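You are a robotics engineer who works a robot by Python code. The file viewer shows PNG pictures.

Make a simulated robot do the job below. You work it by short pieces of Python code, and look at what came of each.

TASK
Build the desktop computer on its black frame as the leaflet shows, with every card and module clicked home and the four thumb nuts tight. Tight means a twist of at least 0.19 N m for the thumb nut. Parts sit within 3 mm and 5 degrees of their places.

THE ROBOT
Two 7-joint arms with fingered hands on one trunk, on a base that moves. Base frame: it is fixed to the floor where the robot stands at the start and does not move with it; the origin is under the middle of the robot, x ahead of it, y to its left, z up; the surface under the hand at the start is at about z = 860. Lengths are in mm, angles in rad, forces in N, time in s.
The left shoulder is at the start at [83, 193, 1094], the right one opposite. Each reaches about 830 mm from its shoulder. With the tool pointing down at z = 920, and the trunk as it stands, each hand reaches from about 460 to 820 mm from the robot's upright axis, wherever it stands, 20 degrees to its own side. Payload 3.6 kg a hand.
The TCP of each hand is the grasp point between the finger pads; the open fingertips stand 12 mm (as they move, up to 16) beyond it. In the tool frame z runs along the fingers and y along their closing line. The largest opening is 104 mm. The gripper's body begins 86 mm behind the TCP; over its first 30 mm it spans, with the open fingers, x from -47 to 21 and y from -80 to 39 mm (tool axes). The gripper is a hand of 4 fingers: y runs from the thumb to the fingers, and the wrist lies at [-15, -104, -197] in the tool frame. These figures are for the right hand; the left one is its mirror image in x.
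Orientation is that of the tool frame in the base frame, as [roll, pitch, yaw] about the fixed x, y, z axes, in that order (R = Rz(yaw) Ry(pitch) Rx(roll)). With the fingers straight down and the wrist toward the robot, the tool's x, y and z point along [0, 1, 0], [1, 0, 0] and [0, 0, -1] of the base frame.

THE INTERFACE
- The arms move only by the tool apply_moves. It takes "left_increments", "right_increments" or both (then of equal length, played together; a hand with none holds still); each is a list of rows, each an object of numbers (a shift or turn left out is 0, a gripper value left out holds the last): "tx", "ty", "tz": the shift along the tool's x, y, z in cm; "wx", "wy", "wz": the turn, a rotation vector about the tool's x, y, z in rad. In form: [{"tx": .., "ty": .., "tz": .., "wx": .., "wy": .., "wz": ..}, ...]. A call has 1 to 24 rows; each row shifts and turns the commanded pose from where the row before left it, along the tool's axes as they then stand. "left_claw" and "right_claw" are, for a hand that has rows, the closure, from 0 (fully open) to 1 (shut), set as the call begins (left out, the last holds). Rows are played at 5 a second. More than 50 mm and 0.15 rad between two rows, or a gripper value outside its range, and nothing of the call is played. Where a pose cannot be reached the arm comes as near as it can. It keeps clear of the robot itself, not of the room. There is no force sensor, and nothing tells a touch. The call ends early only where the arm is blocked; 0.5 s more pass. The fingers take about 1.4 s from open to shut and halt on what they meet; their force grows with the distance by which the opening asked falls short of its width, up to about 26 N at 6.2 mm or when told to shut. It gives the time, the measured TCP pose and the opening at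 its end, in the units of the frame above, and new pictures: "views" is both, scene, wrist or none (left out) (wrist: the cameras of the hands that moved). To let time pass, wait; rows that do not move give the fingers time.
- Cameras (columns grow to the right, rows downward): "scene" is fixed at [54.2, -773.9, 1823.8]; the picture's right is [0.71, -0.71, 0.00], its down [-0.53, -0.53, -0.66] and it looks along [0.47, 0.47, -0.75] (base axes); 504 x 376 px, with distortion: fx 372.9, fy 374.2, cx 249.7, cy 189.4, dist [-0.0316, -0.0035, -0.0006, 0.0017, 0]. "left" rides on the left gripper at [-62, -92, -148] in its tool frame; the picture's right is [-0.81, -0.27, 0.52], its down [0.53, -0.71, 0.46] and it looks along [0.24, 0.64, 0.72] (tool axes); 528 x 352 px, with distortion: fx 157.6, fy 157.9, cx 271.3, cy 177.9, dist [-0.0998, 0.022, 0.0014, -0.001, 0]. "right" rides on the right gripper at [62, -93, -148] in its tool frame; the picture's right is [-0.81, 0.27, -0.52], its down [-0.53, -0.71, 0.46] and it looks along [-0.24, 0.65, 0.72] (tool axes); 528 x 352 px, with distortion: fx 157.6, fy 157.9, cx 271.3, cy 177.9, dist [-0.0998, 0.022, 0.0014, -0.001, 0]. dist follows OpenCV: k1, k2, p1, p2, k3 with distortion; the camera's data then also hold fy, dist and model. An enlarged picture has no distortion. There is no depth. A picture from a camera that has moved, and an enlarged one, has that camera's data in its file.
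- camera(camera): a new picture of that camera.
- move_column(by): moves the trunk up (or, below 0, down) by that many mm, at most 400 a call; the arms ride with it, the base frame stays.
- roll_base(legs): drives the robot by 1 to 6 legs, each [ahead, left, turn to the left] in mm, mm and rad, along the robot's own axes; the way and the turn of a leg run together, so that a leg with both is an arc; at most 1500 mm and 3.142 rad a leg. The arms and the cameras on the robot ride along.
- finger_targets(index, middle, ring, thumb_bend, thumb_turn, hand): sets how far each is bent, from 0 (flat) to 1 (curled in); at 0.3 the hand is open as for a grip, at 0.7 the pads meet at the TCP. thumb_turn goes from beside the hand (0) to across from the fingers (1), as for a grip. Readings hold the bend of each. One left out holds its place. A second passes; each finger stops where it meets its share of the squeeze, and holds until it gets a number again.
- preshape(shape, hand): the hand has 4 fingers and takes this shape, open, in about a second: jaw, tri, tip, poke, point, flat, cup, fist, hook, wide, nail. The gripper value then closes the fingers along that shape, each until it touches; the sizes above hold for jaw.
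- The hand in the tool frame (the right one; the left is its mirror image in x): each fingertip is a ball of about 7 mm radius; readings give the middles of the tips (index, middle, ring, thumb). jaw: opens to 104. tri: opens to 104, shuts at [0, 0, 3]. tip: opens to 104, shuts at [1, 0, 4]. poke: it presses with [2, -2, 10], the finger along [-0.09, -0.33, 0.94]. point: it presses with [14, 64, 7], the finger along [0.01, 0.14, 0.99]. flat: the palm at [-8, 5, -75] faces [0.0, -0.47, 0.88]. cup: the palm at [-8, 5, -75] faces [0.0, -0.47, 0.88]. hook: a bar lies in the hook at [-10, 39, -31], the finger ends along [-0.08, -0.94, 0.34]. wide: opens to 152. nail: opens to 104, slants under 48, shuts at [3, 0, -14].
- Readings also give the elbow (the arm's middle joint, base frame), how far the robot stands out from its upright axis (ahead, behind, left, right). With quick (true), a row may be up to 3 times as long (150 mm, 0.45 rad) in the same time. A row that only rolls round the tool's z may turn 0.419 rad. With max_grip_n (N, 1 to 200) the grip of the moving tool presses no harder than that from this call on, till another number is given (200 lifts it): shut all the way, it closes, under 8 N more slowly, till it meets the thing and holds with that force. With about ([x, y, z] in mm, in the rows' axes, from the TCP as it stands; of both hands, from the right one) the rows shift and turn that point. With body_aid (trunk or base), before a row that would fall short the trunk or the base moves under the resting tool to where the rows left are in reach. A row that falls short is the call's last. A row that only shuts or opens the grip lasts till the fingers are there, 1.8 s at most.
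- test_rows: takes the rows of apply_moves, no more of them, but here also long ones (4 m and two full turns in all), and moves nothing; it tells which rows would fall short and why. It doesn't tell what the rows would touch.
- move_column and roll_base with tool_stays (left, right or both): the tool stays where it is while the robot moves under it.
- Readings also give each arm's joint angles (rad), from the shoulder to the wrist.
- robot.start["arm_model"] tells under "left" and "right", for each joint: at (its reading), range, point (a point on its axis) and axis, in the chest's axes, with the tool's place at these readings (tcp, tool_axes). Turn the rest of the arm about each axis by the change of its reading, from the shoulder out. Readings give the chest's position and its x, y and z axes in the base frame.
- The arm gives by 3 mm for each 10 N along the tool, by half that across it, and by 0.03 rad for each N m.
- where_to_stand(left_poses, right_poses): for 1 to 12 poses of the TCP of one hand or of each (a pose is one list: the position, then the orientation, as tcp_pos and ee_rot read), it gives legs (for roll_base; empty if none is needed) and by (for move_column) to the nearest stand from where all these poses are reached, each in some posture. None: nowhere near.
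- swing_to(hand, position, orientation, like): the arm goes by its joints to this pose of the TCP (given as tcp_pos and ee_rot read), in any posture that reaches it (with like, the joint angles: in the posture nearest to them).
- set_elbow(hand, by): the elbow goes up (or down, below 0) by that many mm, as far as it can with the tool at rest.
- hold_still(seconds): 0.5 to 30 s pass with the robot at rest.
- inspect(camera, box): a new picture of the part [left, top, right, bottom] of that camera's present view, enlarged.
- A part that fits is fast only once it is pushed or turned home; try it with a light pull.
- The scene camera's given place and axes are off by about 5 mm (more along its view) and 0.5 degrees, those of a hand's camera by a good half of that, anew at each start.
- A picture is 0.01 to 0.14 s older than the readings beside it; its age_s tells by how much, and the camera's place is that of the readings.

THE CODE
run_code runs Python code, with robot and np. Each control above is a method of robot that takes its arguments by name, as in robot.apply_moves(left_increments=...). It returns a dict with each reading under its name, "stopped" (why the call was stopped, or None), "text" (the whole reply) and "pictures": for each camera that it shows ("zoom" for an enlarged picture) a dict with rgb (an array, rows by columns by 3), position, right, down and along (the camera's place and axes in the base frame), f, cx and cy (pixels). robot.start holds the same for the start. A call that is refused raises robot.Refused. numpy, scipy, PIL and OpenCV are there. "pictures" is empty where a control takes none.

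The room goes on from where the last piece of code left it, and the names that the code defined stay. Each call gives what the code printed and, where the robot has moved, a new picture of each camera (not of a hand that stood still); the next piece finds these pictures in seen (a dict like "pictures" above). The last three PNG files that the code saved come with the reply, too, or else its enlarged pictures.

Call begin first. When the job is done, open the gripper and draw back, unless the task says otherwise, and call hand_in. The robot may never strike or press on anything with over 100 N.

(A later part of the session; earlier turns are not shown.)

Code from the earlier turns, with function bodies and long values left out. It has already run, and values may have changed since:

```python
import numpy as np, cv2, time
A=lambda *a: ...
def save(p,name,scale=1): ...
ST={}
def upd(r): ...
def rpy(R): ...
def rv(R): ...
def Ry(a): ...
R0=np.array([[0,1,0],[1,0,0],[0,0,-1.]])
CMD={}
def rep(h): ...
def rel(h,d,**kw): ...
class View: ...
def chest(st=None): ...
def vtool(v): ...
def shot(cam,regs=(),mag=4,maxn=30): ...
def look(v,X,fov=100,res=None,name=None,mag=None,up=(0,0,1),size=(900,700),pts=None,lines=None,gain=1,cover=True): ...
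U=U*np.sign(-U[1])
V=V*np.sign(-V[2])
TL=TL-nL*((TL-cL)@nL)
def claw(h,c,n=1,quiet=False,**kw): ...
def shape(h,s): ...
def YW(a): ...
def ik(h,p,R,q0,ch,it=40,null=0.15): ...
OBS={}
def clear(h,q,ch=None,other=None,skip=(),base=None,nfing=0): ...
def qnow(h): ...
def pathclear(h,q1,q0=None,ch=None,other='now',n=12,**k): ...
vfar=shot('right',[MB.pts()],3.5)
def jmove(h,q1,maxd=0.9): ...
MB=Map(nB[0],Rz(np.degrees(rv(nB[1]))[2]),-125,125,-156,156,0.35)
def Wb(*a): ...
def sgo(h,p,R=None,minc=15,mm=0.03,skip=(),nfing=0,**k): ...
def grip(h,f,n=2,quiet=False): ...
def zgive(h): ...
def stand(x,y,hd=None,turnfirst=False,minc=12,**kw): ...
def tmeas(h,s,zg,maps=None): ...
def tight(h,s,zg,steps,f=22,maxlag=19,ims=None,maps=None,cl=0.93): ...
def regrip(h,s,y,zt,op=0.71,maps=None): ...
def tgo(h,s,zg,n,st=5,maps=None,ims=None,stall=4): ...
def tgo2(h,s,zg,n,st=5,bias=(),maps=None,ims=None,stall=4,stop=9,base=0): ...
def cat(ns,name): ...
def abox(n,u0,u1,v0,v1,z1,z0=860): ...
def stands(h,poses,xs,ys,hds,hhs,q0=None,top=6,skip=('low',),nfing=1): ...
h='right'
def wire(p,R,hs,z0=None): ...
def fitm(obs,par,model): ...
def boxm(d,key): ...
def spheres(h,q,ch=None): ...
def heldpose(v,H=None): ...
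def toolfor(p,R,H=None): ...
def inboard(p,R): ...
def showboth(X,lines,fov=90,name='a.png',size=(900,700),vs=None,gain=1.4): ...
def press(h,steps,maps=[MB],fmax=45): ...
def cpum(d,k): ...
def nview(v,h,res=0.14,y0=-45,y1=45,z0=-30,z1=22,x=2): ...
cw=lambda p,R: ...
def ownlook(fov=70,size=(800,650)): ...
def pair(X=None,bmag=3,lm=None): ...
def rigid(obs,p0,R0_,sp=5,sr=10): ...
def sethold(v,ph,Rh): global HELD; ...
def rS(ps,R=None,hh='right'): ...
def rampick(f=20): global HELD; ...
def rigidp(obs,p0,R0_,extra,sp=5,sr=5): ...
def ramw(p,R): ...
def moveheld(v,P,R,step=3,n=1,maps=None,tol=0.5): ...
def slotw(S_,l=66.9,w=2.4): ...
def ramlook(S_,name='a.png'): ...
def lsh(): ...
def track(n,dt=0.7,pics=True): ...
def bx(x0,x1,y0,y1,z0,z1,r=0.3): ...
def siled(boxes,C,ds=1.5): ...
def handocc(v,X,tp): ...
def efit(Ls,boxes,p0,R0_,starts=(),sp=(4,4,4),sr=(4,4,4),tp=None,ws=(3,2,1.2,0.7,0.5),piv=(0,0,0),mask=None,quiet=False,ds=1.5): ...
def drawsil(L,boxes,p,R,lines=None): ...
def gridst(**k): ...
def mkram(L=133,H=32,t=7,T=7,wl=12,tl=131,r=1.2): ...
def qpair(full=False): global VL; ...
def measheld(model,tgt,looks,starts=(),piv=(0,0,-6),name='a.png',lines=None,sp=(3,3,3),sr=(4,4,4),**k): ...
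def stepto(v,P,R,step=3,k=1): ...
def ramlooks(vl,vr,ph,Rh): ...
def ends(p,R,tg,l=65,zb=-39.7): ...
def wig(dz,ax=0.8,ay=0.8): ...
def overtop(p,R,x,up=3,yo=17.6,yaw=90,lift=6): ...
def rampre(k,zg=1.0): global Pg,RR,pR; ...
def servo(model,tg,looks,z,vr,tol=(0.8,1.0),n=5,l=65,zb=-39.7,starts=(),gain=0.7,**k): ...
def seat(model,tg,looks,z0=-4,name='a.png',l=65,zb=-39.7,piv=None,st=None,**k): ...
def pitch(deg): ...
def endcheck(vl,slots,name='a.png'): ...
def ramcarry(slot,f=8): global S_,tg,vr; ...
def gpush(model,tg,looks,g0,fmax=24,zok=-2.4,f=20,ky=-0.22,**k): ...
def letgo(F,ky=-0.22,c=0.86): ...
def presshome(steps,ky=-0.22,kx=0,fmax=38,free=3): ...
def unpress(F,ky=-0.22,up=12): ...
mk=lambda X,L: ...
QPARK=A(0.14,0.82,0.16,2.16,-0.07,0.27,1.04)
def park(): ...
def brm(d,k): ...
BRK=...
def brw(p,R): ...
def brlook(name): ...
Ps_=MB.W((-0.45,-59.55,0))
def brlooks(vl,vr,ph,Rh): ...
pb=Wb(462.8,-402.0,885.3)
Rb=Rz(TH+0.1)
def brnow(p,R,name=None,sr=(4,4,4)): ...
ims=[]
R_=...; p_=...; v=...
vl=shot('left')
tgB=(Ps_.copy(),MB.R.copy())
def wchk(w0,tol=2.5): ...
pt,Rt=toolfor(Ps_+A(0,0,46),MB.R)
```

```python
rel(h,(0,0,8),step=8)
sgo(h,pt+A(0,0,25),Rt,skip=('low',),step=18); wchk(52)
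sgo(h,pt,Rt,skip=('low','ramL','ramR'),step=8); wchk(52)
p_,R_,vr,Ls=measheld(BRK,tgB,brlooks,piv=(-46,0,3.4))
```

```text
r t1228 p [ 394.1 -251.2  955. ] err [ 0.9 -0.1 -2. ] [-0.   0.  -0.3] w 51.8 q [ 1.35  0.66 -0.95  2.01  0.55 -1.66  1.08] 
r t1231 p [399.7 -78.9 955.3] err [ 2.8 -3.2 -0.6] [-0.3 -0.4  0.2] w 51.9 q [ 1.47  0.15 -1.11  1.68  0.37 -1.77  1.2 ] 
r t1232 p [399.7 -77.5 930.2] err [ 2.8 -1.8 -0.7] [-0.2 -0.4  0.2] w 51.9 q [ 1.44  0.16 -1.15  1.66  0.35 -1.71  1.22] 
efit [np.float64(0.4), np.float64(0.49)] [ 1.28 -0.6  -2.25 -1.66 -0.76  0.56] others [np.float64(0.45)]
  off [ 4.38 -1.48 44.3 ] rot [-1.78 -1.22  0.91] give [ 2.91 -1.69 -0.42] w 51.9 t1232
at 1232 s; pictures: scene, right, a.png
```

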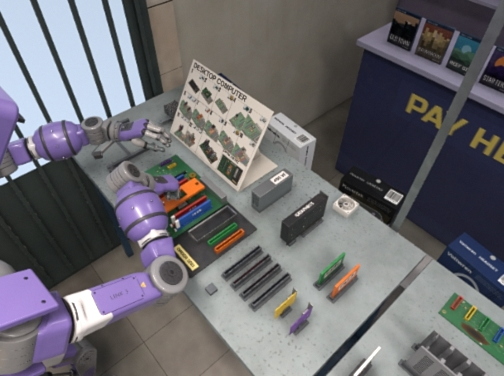

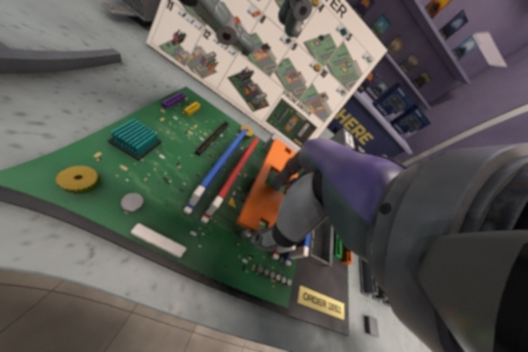

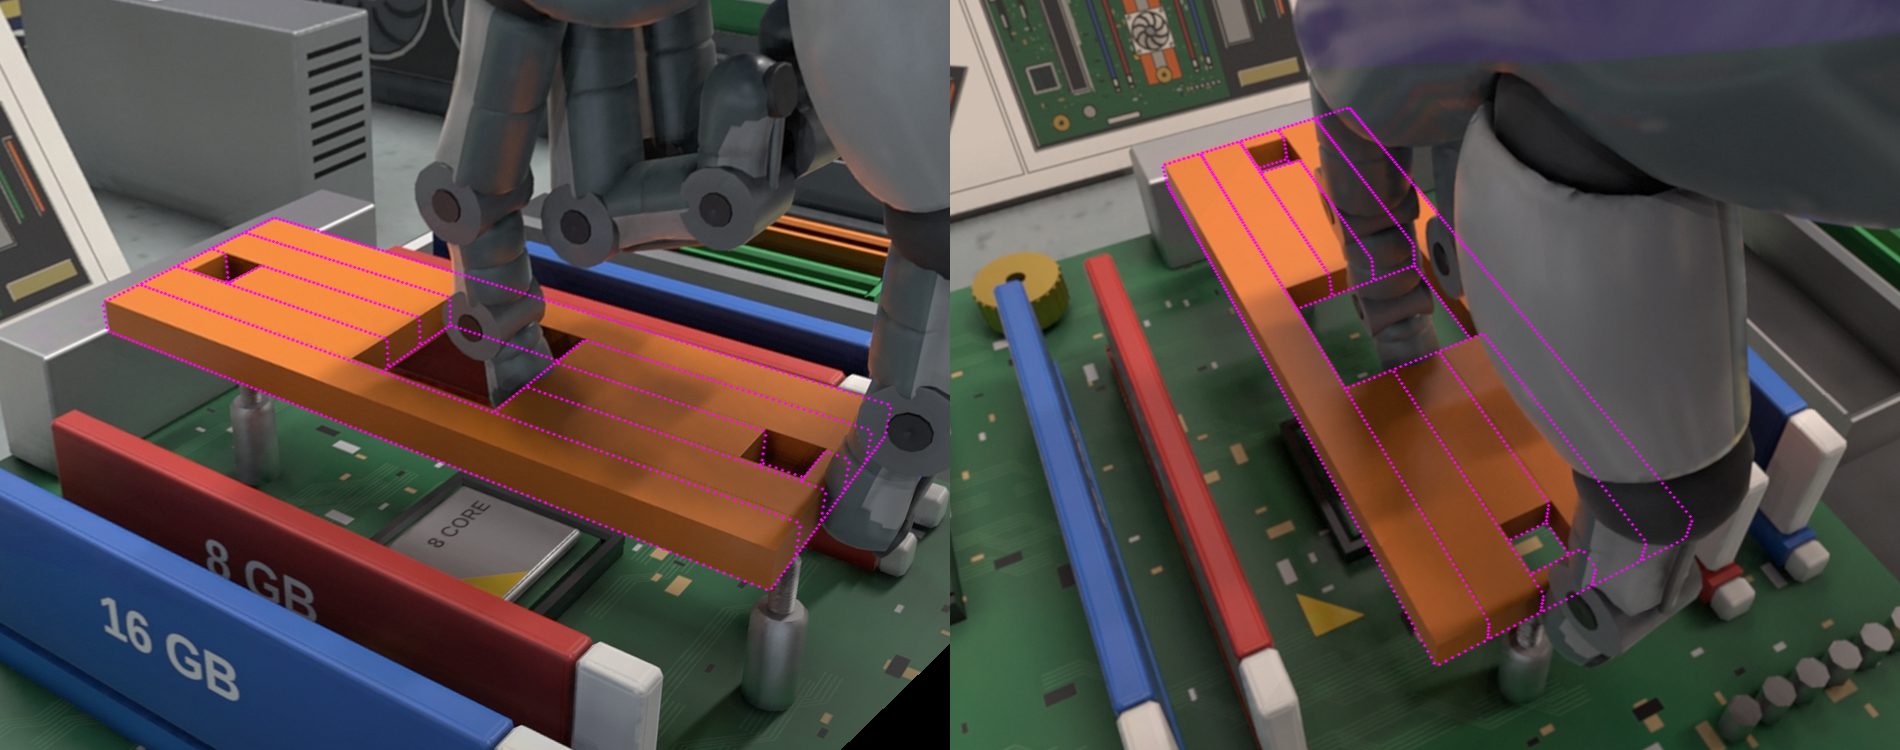

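```python
out=servo(BRK,tgB,brlooks,36,vr,tol=(0.7,1.0),l=66,zb=0,piv=(-46,0,3.4))
print(type(out),len(out))
```

```text
off [ 0.01 -0.51 35.52] rot [-0.15  0.22 -0.41] give [ 2.94 -1.19 -0.64] w 51.9 t1233
   ends [[0.03, -0.05, 35.75], [-0.02, -0.97, 35.3]]
<class 'tuple'> 2
at 1233 s; pictures: scene, right, a.png
```

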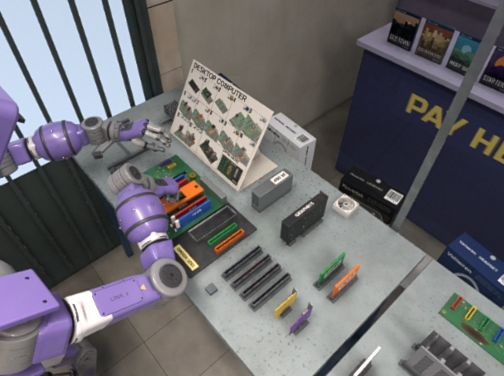

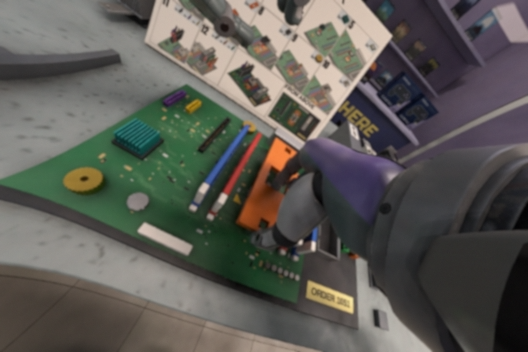

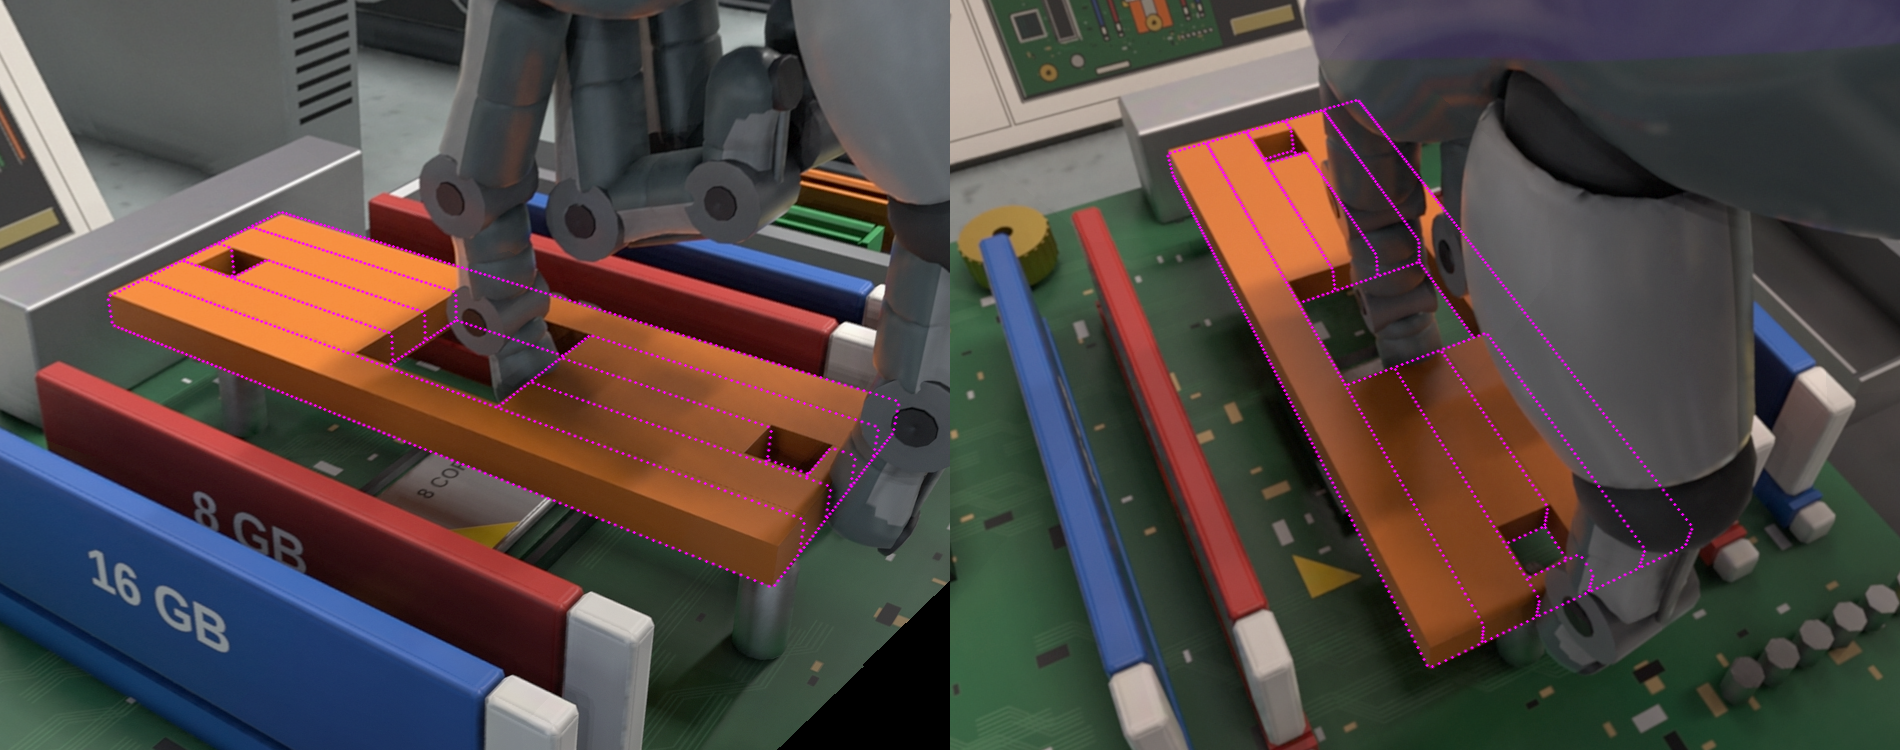

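```python
print([type(o) for o in out])
vr=[o for o in out if isinstance(o,View)]; vr=vr[0] if vr else None
if vr is None: p_,R_,vr,Ls=measheld(BRK,tgB,brlooks,piv=(-46,0,3.4))
out=servo(BRK,tgB,brlooks,22,vr,tol=(0.5,0.8),l=66,zb=0,piv=(-46,0,3.4))
```

```text
[<class 'bool'>, <class 'View'>]
  off [-0.49  0.91 22.18] rot [-0.26  0.31  0.04] give [ 2.64 -0.3  -0.5 ] w 51.9 t1234
   ends [[-0.46, 0.84, 22.5], [-0.52, 0.98, 21.86]]
  off [-1.07  0.39 22.44] rot [ 0.12 -0.04  0.05] give [ 1.58 -0.11  0.06] w 51.9 t1235
   ends [[-1.03, 0.3, 22.34], [-1.11, 0.47, 22.54]]
  off [ 0.61 -0.27 22.26] rot [ 0.14 -0.01  0.06] give [ 2.46 -0.62  0.09] w 51.9 t1235
   ends [[0.66, -0.37, 22.17], [0.56, -0.17, 22.34]]
  off [ 0.53 -0.25 22.19] rot [0.15 0.   0.05] give [ 2.78 -0.83  0.24] w 51.9 t1236
   ends [[0.59, -0.34, 22.12], [0.47, -0.16, 22.27]]
  off [-0.44 -0.03 21.84] rot [-0.53 -0.02  0.05] give [ 2.19 -0.69  0.05] w 51.9 t1236
   ends [[-0.37, -0.12, 21.73], [-0.51, 0.06, 21.95]]
at 1236 s; pictures: scene, right, a.png
```

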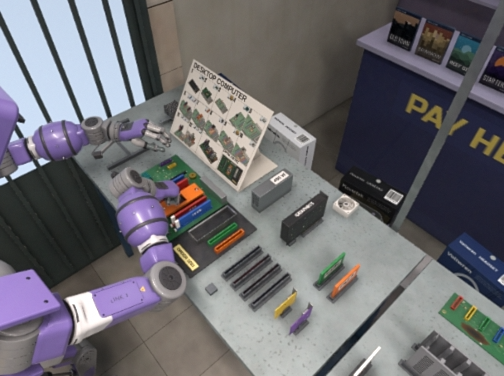

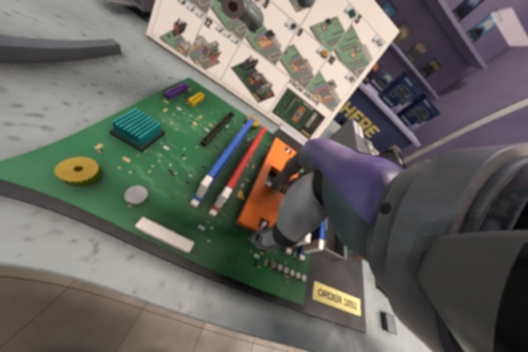

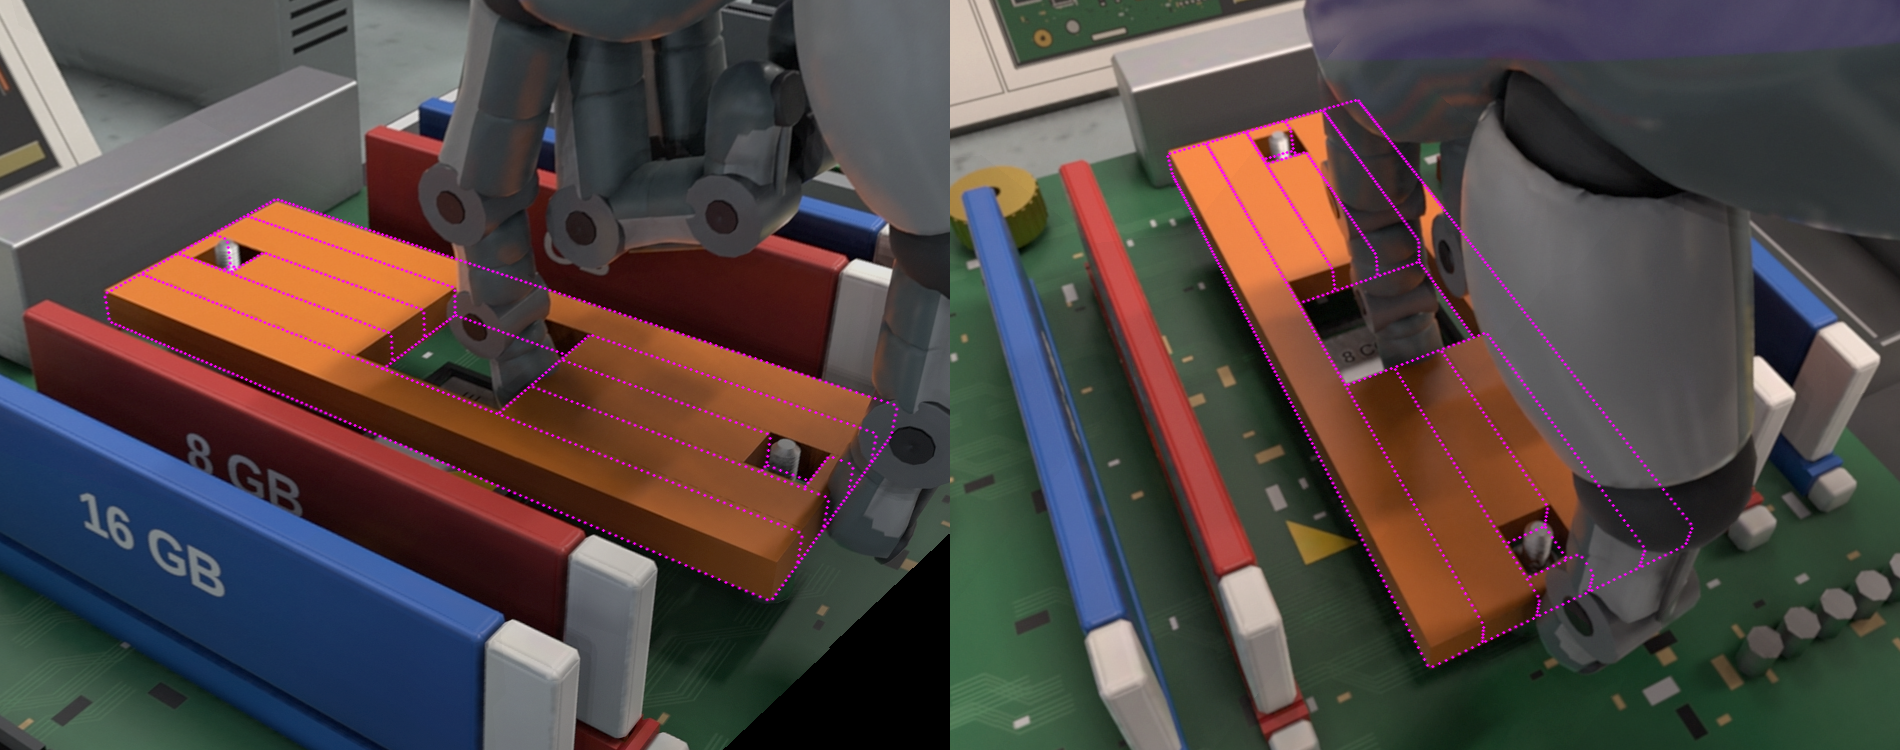

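```python
for dz in (2.5,2.5,2.2):
    rel(h,Wb(0.1,0,-dz),step=1.3,quiet=True)
    p_,R_,vr,Ls=measheld(BRK,tgB,brlooks,piv=(-46,0,3.4)); print('   ',ends(p_,R_,tgB,66,0))
    if abs(np.degrees(rv(tgB[1].T@R_))[1])>1.2: break
```

```text
efit [np.float64(0.48), np.float64(0.51)] [-0.65  0.21  0.76  1.3   0.06 -0.09] others [np.float64(0.5)]
  off [-0.84  0.22 19.91] rot [ 0.64 -0.01 -0.05] give [ 2.34 -0.66 -0.14] w 51.9 t1237
    [[-0.757  0.242 19.798]
 [-0.918  0.208 20.024]]
efit [np.float64(0.35), np.float64(0.53)] [-0.    0.11  0.05  0.12  0.02 -0.12] others [np.float64(0.44)]
  off [-0.84  0.35 17.56] rot [ 0.78  0.03 -0.16] give [ 2.26 -0.57 -0.02] w 51.9 t1238
    [[-0.746  0.486 17.471]
 [-0.928  0.213 17.643]]
efit [np.float64(0.38), np.float64(0.53)] [ 0.35 -0.04 -0.35 -1.69  0.05 -0.26] others [np.float64(0.46)]
  off [ 0.28  0.18 15.41] rot [-0.98  0.07 -0.42] give [ 2.95 -0.44  0.4 ] w 51.9 t1238
    [[ 0.38   0.606 15.353]
 [ 0.175 -0.244 15.472]]
at 1238 s; pictures: scene, right, a.png
```

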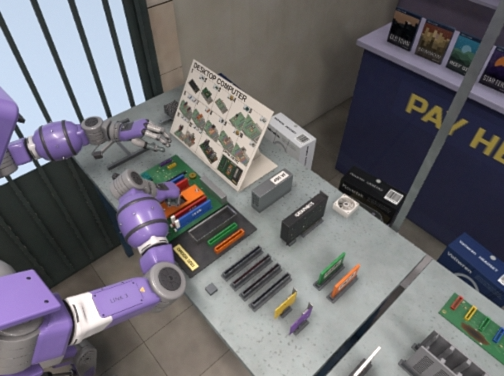

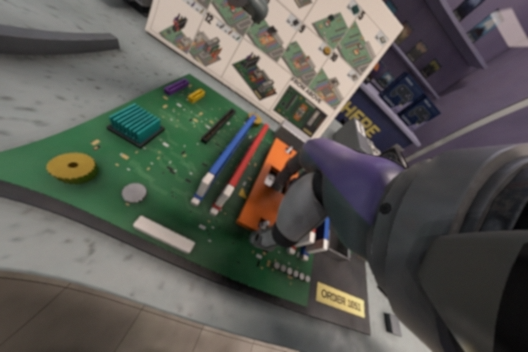

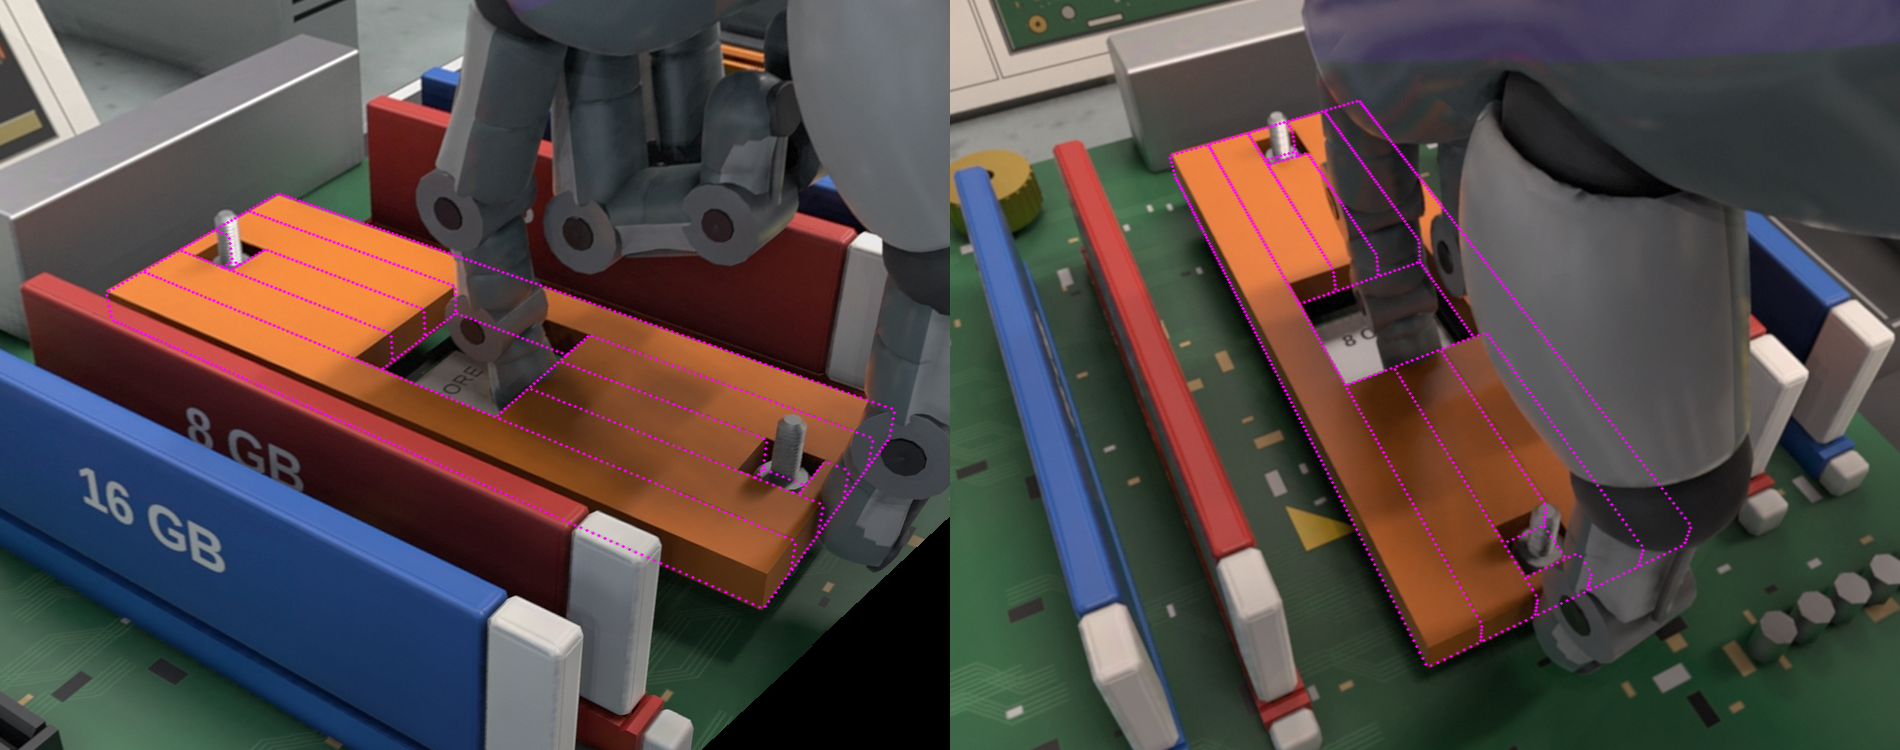

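```python
rel(h,(0,0,-1),step=1,quiet=True)
claw(h,0.39,n=3)
rel(h,(0,0,45),step=8)
vl,vr=qpair(); p_=Ps_+A(0,0,6); Ls=brlooks(vl,vr,p_,MB.R)
p_,R_=efit(Ls,BRK,p_,MB.R,tp=vtool(vr),sp=(2,2,3),sr=(3,3,3)); print(inboard(p_,R_))
save(np.hstack([drawsil(L,BRK,p_,R_) for L in Ls]),'a.png')
```

```text
right claw 0.39 w 64.4 [[0.2, 39.3, 4.7], [-9.1, -4.9, -48.3], [-25.4, -7.1, -57.2], [1.3, -39.4, 3.1]] [0.45, 0.94, 0.96, 0.44, 1.0] 
r t1242 p [395.8 -74.8 944.8] err [ 2.3 -0.3 -0.7] [-0.4 -0.2  0.3] w 64.5 q [ 1.45  0.16 -1.11  1.68  0.38 -1.75  1.23] 
efit [np.float64(0.41), np.float64(0.48)] [-0.31  0.01  0.3  -0.67 -0.14 -0.29] others [np.float64(0.45)]
(array([ -0.76, -59.54,   6.3 ]), array([-0.67, -0.14, -0.29]))
at 1242 s; pictures: scene, right, a.png
```

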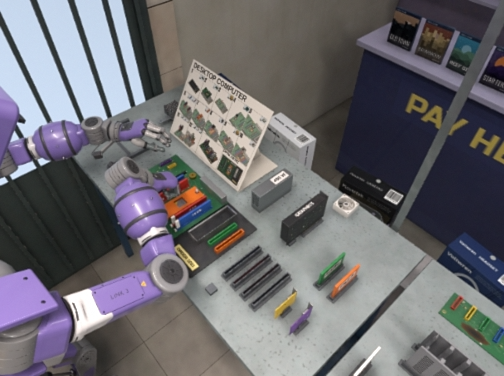

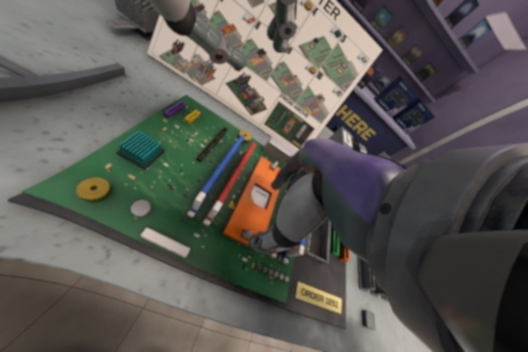

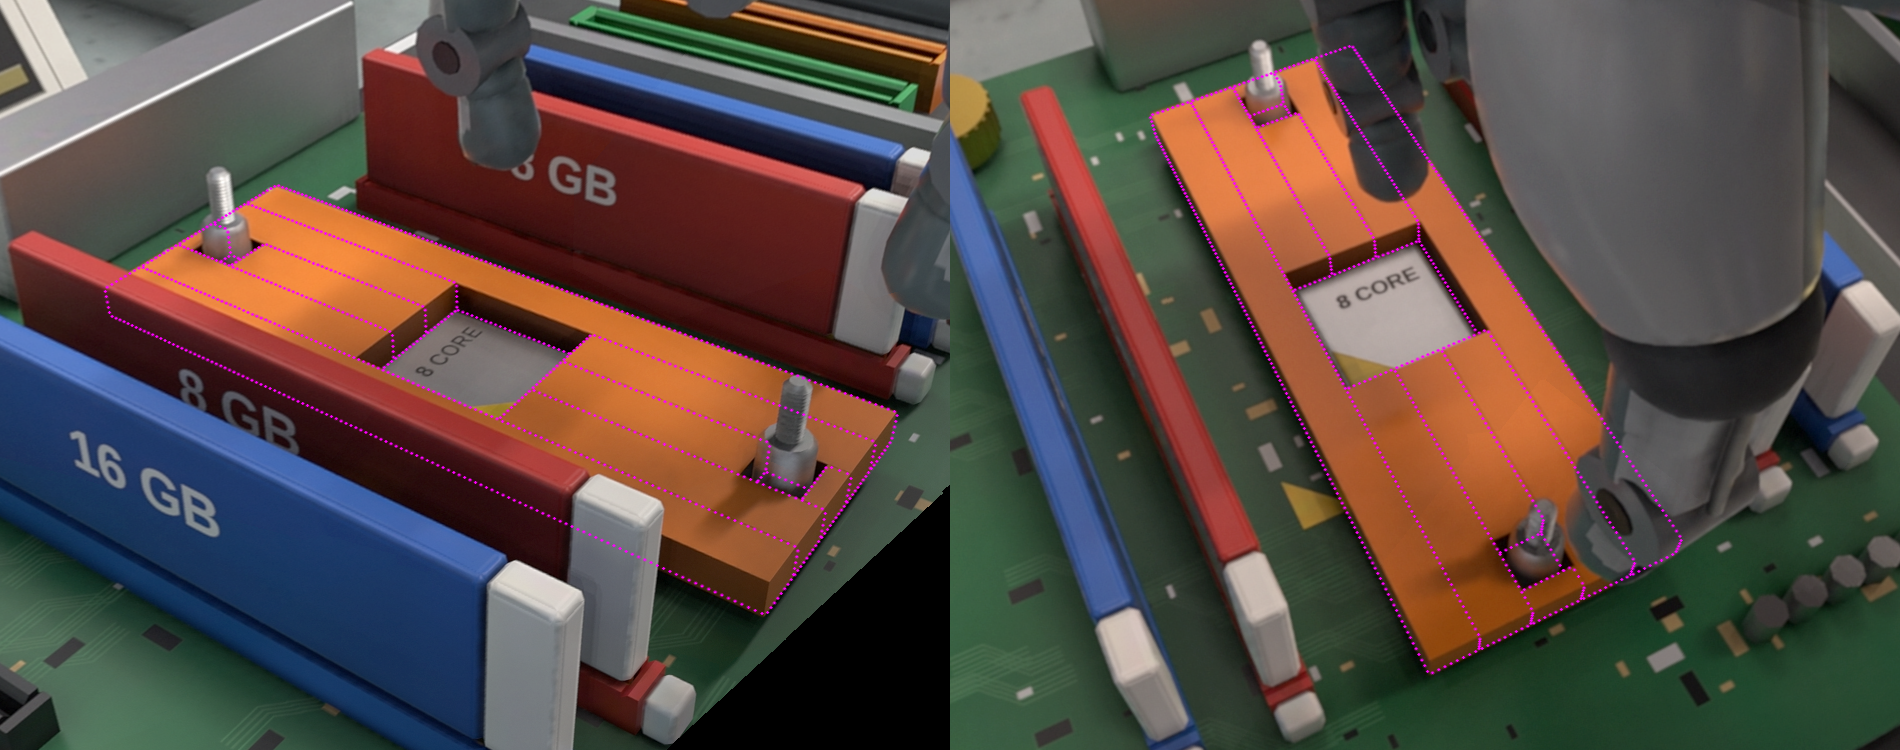

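```python
sgo(h,Wb(400,-250,1010),YW(0),skip=('low','ramL','ramR'),step=25) if False else None
rel(h,(0,0,50),step=15)
sgo(h,Wb(420,-300,1020),YW(0),step=30)
claw(h,0.4,max_grip_n=200)
print(type(vfar), vfar.P[0] if isinstance(vfar,View) else [v.P[0] for v in vfar])
v=vfar if isinstance(vfar,View) else vfar[0]
look(v,A(790,290,875),330,size=(1200,900),gain=1.3,name='a.png',cover=False)
vl=shot('left'); look(vl,A(725,322,890),200,size=(1000,800),gain=1.3,name='b.png')
print(OBS['cooler'],OBS['leaflet'],OBS['cage'],TL,U,V)
```

```text
r t1243 p [395.9 -75.8 995.1] err [ 2.4 -1.3 -0.4] [-0.4 -0.2  0.3] w 64.5 q [ 1.66  0.2  -1.21  1.7   0.6  -1.77  1.34] 
r t1245 p [ 401.5 -327.  1018.6] err [ 1.1 -1.4 -1.4] [ 0.3 -0.2 -0.3] w 64.5 q [ 1.55  0.91 -0.97  2.02  0.84 -1.57  1.03] 
right claw 0.4 w 64.2 [[0.8, 37.8, 4.1], [-9.0, -3.8, -47.8], [-25.2, -7.0, -55.2], [0.2, -38.9, 3.0]] [0.46, 0.93, 0.95, 0.44, 1.0] 
<class 'View'> [ 485.921  359.937 1115.281]
(array([725., 322., 895.]), array([[ 0.998,  0.062,  0.   ],
       [-0.062,  0.998, -0.   ],
       [-0.   ,  0.   ,  1.   ]]), array([45., 32., 35.])) (array([708.713,  44.594, 997.327]), array([[-0.063, -0.5  ,  0.864],
       [-0.998,  0.032, -0.055],
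       [ 0.   , -0.866, -0.501]]), array([212., 152.,   4.])) (array([  560., -1000.,   940.]), array([[ 0.998,  0.062,  0.   ],
       [-0.062,  0.998, -0.   ],
       [-0.   ,  0.   ,  1.   ]]), array([110., 170.,  90.])) [ 797.94   249.363 1128.904] [-0.063 -0.998  0.   ] [-0.5    0.032 -0.866]
at 1246 s; pictures: scene, right, a.png, b.png
```

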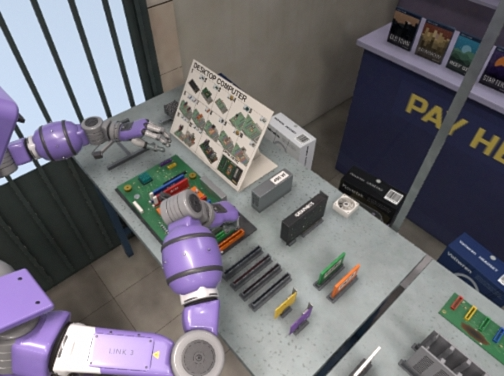

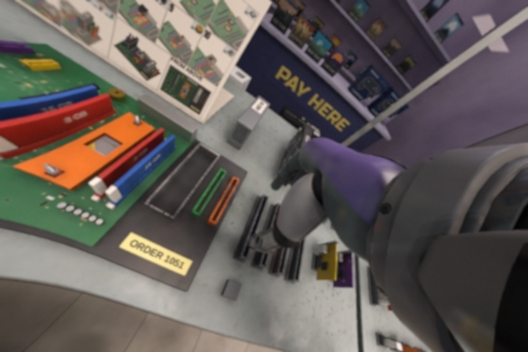

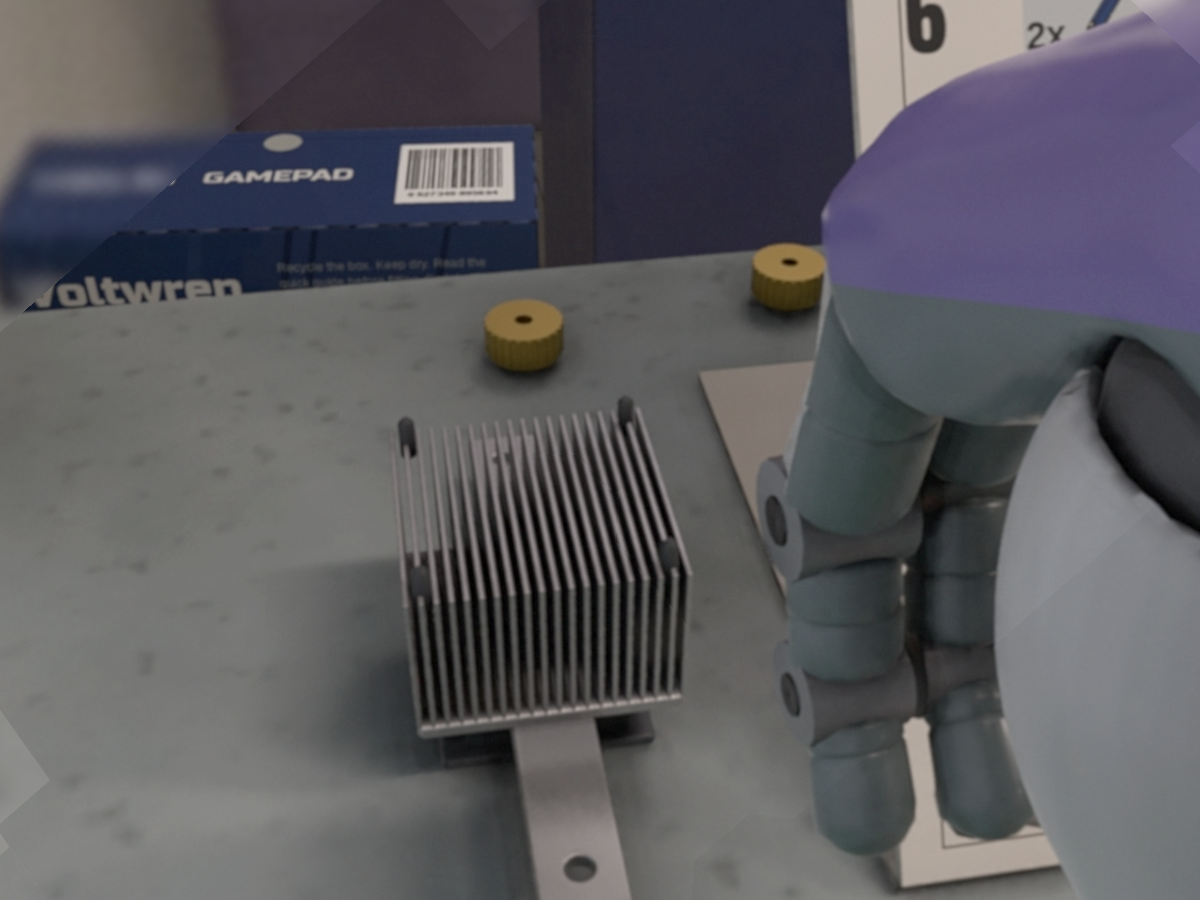

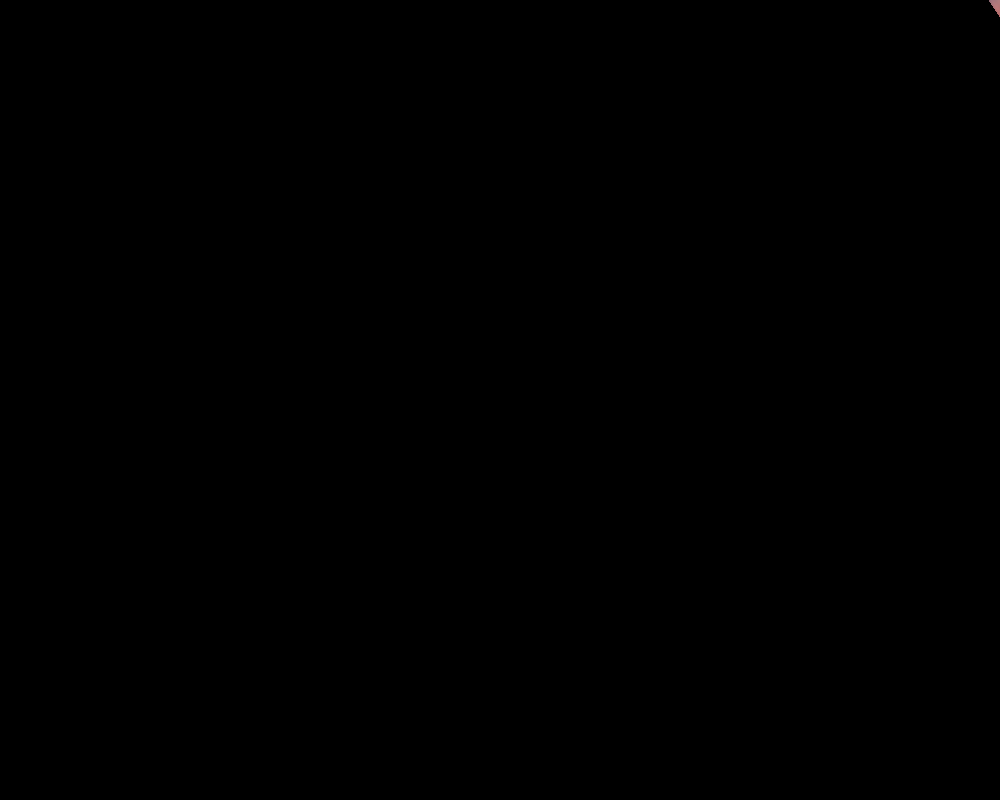

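```python
q0L=A(1.5,0.6,-1.0,1.6,0.8,-1.4,1.0)
Pc=A(725,322,900); Pd=MB.W((-0.45,-59.55,52))
print('cooler'); stands('left',[(Pc+A(0,0,70),YW(0)),(Pc,YW(0))],(-60,0,50),(0,60,120,180),(-15,0),(40,108),q0=q0L,top=5,skip=('low','cooler'))
print('place'); stands('left',[(Pd+A(0,0,50),YW(0)),(Pd,YW(0))],(-200,-140,-60),(-200,-150,-100,-30),(-15,0),(108,),q0=q0L,top=5,skip=('low','ramL','ramR'))
for P in ((870,300,874),(880,207,874)):
    for R in (YW(0),Ry(-35)@YW(0)):
        r=robot.where_to_stand(left_poses=[[float(x) for x in np.r_[P,rpy(R)]]]); print(P,r['text'][:300])
```

```text
cooler
43 (-60, 180, -15, 108) m0.31 clr 43 leaflet [ 1.72  0.61 -1.    0.85  0.9  -1.1   0.39]
43 (-60, 120, -15, 40) m0.51 clr 43 leaflet [ 1.88  0.76 -0.93  0.96  0.96 -1.24  0.29]
43 (0, 120, 0, 108) m0.43 clr 43 leaflet [ 1.72  0.47 -1.07  0.96  0.93 -1.11  0.37]
43 (50, 0, -15, 108) m0.91 clr 43 leaflet [ 1.37  1.24 -0.84  1.42  1.15 -1.05  0.35]
43 (0, 120, 0, 40) m0.63 clr 43 leaflet [ 1.92  0.52 -1.04  1.08  0.96 -1.27  0.41]
place
103 (-200, -200, 0, 108) m0.69 clr 106 io [ 1.69  0.58 -1.16  1.52  0.83 -1.32  0.81]
99 (-200, -150, 0, 108) m0.66 clr 106 io [ 1.72  0.46 -1.21  1.48  0.8  -1.35  0.89]
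99 (-200, -200, -15, 108) m0.66 clr 106 io [ 1.55  0.98 -1.04  1.77  0.85 -1.35  0.9 ]
96 (-200, -100, 0, 108) m0.64 clr 106 io [ 1.75  0.34 -1.26  1.4   0.77 -1.36  0.95]
91 (-200, -150, -15, 108) m0.61 clr 106 io [ 1.62  0.86 -1.11  1.74  0.81 -1.4   0.99]
(870, 300, 874) legs: [[375.0, 150.0, 0.0]]
by: -100.0
(870, 300, 874) legs: [[300.0, 150.0, 0.0]]
by: -100.0
(880, 207, 874) legs: [[375.0, 150.0, 0.0]]
by: -100.0
(880, 207, 874) legs: [[300.0, 75.0, 0.0]]
by: -100.0
at 1246 s; pictures: scene
```

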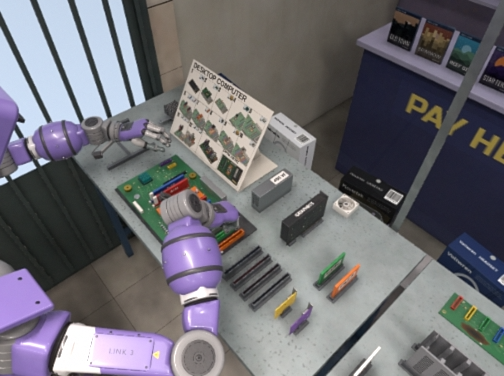

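```python
q,m,_=ik('left',A(430,130,1030),YW(0),q0L,chest()); print(q,m,clear('left',q,other=spheres('right',qnow('right'))),pathclear('left',q))
print(QPARK, ST['stands out'])
if m>0.2 and pathclear('left',q)[0]>20:
    jmove('left',q,0.7)
    sgo('right',Wb(400,-480,1050),YW(0),step=30)
    shape('left','tri'); claw('left',0.25,max_grip_n=200)
    stand(0,60,-10)
    rep('left'); rep('right')
```

```text
[ 1.699  0.982 -1.095  1.749  1.078 -1.278  0.61 ] 0.7287561099802815 (np.float64(115.00000000000009), 'low') (np.float64(115.00000000000009), 'low')
[ 0.14  0.82  0.16  2.16 -0.07  0.27  1.04] [658.0, 260.0, 496.0, 500.0]
l t1247 p [ 549.2   82.2 1115. ] err [-0.7 -0.5 -0.8] [ 0.2  0.2 -0.1] w 28.1 q [ 1.44  0.92 -0.99  1.56  0.12 -0.08  1.15] 
l t1248 p [ 540.3  129.7 1083.8] err [ 1.2  0.2 -0.3] [ 0.1  0.  -0. ] w 28.1 q [ 1.54  0.94 -1.    1.66  0.58 -0.69  0.87] 
l t1250 p [ 429.6  129.2 1027.9] err [-0.7 -0.8 -0.6] [ 0.   0.2 -0.1] w 28.1 q [ 1.71  0.98 -1.12  1.74  1.08 -1.27  0.61] 
r t1252 p [ 372.1 -504.6 1048.8] err [ 2.9 -0.6 -1.2] [ 0.2 -0.2 -0.4] w 64.2 q [ 1.45  1.42 -0.83  1.96  1.19 -1.25  0.65] 
left tri w 90.5 [[-9.5, 53.5, 4.0], [8.7, 54.3, 4.2], [24.5, -6.8, -55.7], [-0.2, -54.1, 2.1]] 
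left claw 0.25 w 78.2 [[-9.3, 46.1, 4.4], [9.3, 46.2, 3.8], [25.3, -6.9, -55.4], [0.0, -46.8, 3.2]] [0.4, 0.4, 0.95, 0.4, 0.99] 
Traceback (most recent call last):
  File "code231", line 7, in <module>
    stand(0,60,-10)
    ~~~~~^^^^^^^^^^
RuntimeError: stand: clearance -10 wall left
at 1254 s; pictures: scene, right, left
```

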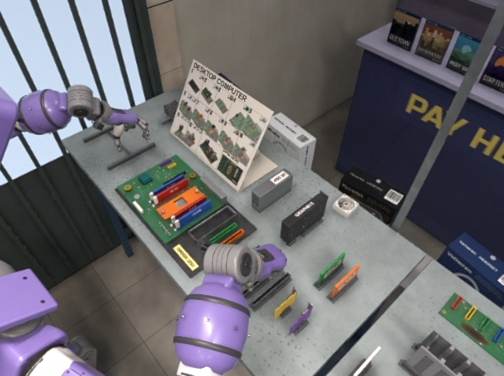

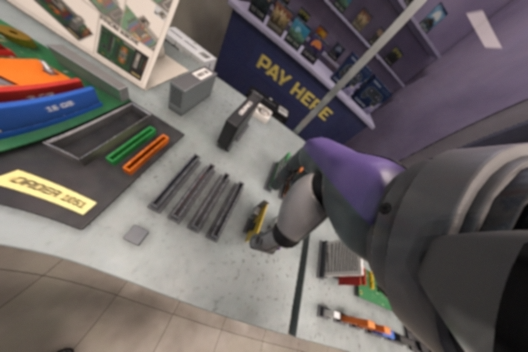

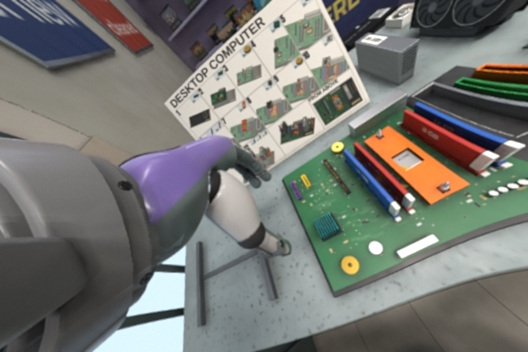

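```python
stands('left',[(Pc+A(-60,0,100),YW(0)),(Pc+A(0,0,70),YW(0)),(Pc,YW(0))],(10,30),(0,30),(-15,-10),(108,),q0=qnow('left'),top=4,skip=('low','cooler'))
stand(20,10,-14,turnfirst=True)
rep('left'); rep('right')
sgo('left',A(660,325,1000),YW(0),step=25)
vl=shot('left'); Lc1=look(vl,A(725,322,890),190,size=(1200,900),gain=1.3,name='a.png')
```

```text
43 (30, 0, -15, 108) m0.80 clr 43 leaflet [ 1.54  1.41 -1.06  1.63  1.23 -1.04  0.46]
43 (10, 0, -15, 108) m0.67 clr 43 leaflet [ 1.57  1.35 -1.06  1.53  1.23 -1.05  0.41]
43 (30, 0, -10, 108) m0.72 clr 43 leaflet [ 1.6   1.26 -1.07  1.57  1.19 -1.09  0.44]
43 (10, 0, -10, 108) m0.58 clr 43 leaflet [ 1.63  1.19 -1.08  1.47  1.19 -1.09  0.39]
Traceback (most recent call last):
  File "code232", line 2, in <module>
    stand(20,10,-14,turnfirst=True)
    ~~~~~^^^^^^^^^^^^^^^^^^^^^^^^^^
RuntimeError: stand: clearance 11 leaflet left
at 1254 s; pictures: none, as the robot has not moved
```

```python
sgo('left',A(340,200,1030),YW(15),step=30)
stand(20,10,-14,turnfirst=True)
rep('left'); rep('right')
sgo('left',A(660,325,1000),YW(0),step=25)
vl=shot('left'); Lc1=look(vl,A(725,322,890),190,size=(1200,900),gain=1.3,name='a.png')
```

```text
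l t1255 p [ 340.8  200.3 1030. ] err [0.8 0.3 0. ] [ 0.1 -0.1 -0.1] w 78.4 q [ 1.61  1.32 -1.06  2.07  1.05 -1.31  0.9 ] 
base [ 19.4     7.5   -14.209] t 1258.8 out [571.0, 260.0, 560.0, 565.0] 
l t1259 p [ 581.2  198.4 1030.1] err [0. 0. 0.] [0. 0. 0.] w 78.4 q [ 1.61  1.32 -1.06  2.07  1.05 -1.31  0.9 ] 
r t1259 p [ 404.9 -484.4 1049.5] err [0. 0. 0.] [0. 0. 0.] w 64.5 q [ 1.45  1.41 -0.83  1.96  1.18 -1.25  0.65] 
l t1261 p [ 659.8  324.  1000.4] err [-0.2 -1.   0.4] [-0.2 -0.2 -0.2] w 78.4 q [ 1.52  1.35 -1.03  1.59  1.21 -1.05  0.45]
at 1261 s; pictures: scene, right, left, a.png
```

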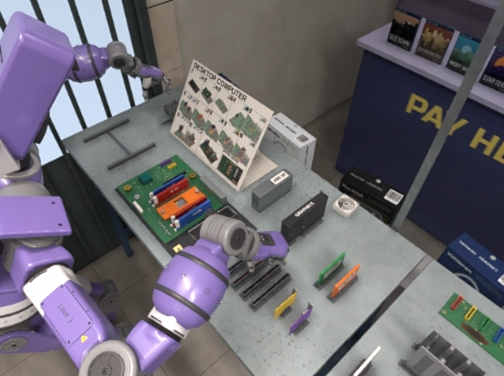

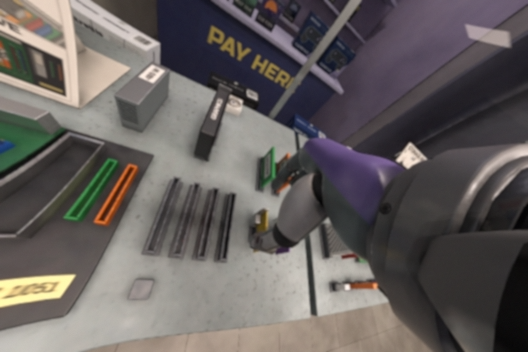

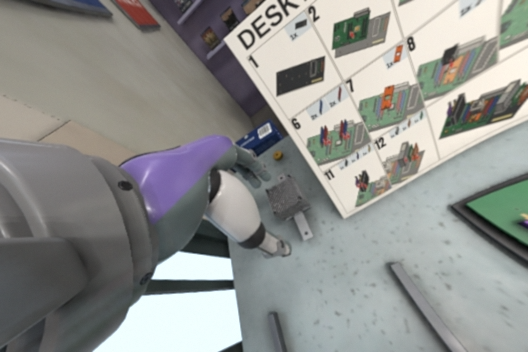

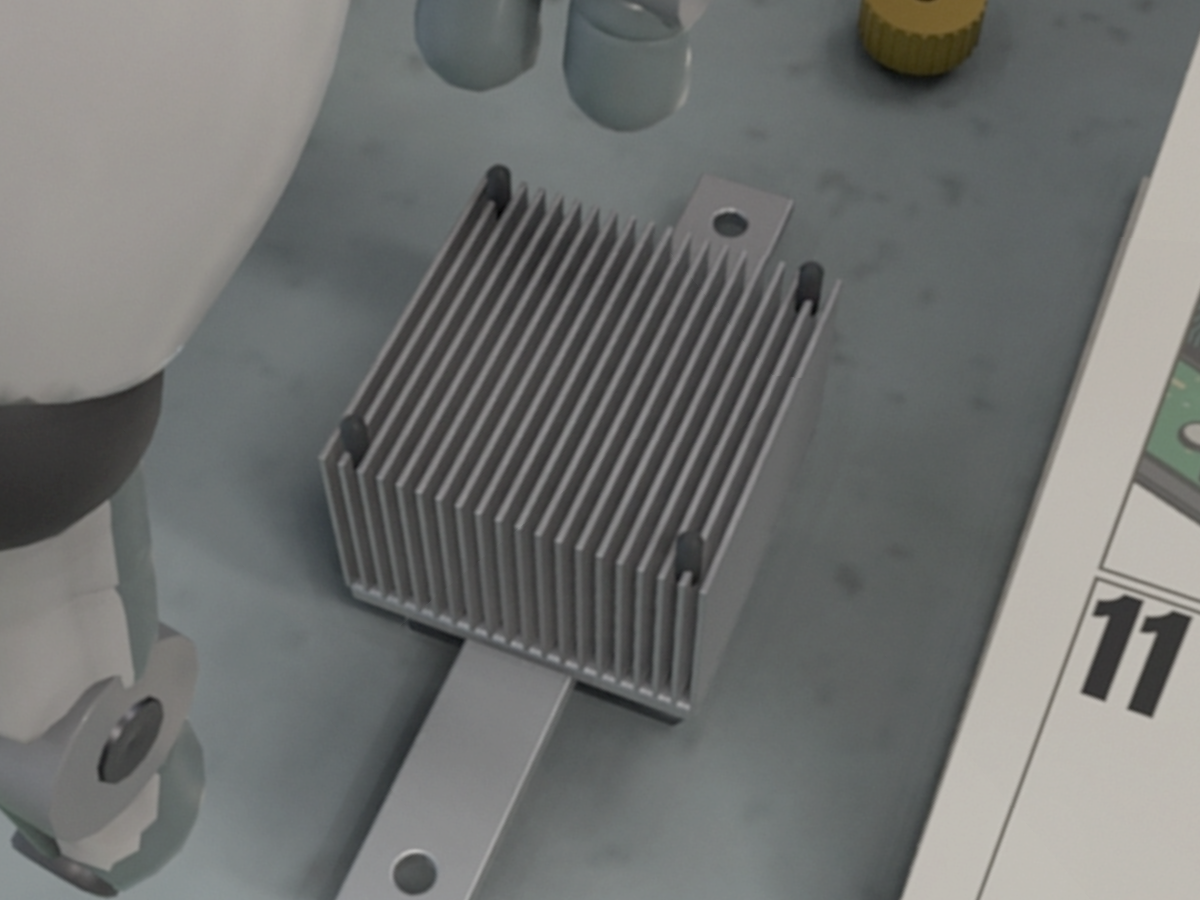

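```python
vc1=vl
sgo('left',A(700,400,985),YW(-35),step=25)
vc2=shot('left'); Lc2=look(vc2,A(725,322,885),200,size=(1200,900),gain=1.3,name='a.png'); print(vc2.P[0])
sgo('left',A(705,330,965),YW(0),step=25)
vc3=shot('left'); Lc3=look(vc3,A(720,322,885),200,size=(1200,900),gain=1.3,name='b.png'); print(vc3.P[0])
```

```text
Traceback (most recent call last):
  File "code234", line 2, in <module>
    sgo('left',A(700,400,985),YW(-35),step=25)
    ~~~^^^^^^^^^^^^^^^^^^^^^^^^^^^^^^^^^^^^^^^
RuntimeError: sgo: margin 0.24 clear 11 wall q [ 1.67  1.07 -0.94  0.69  1.72 -1.25 -0.94]
at 1261 s; pictures: none, as the robot has not moved
```

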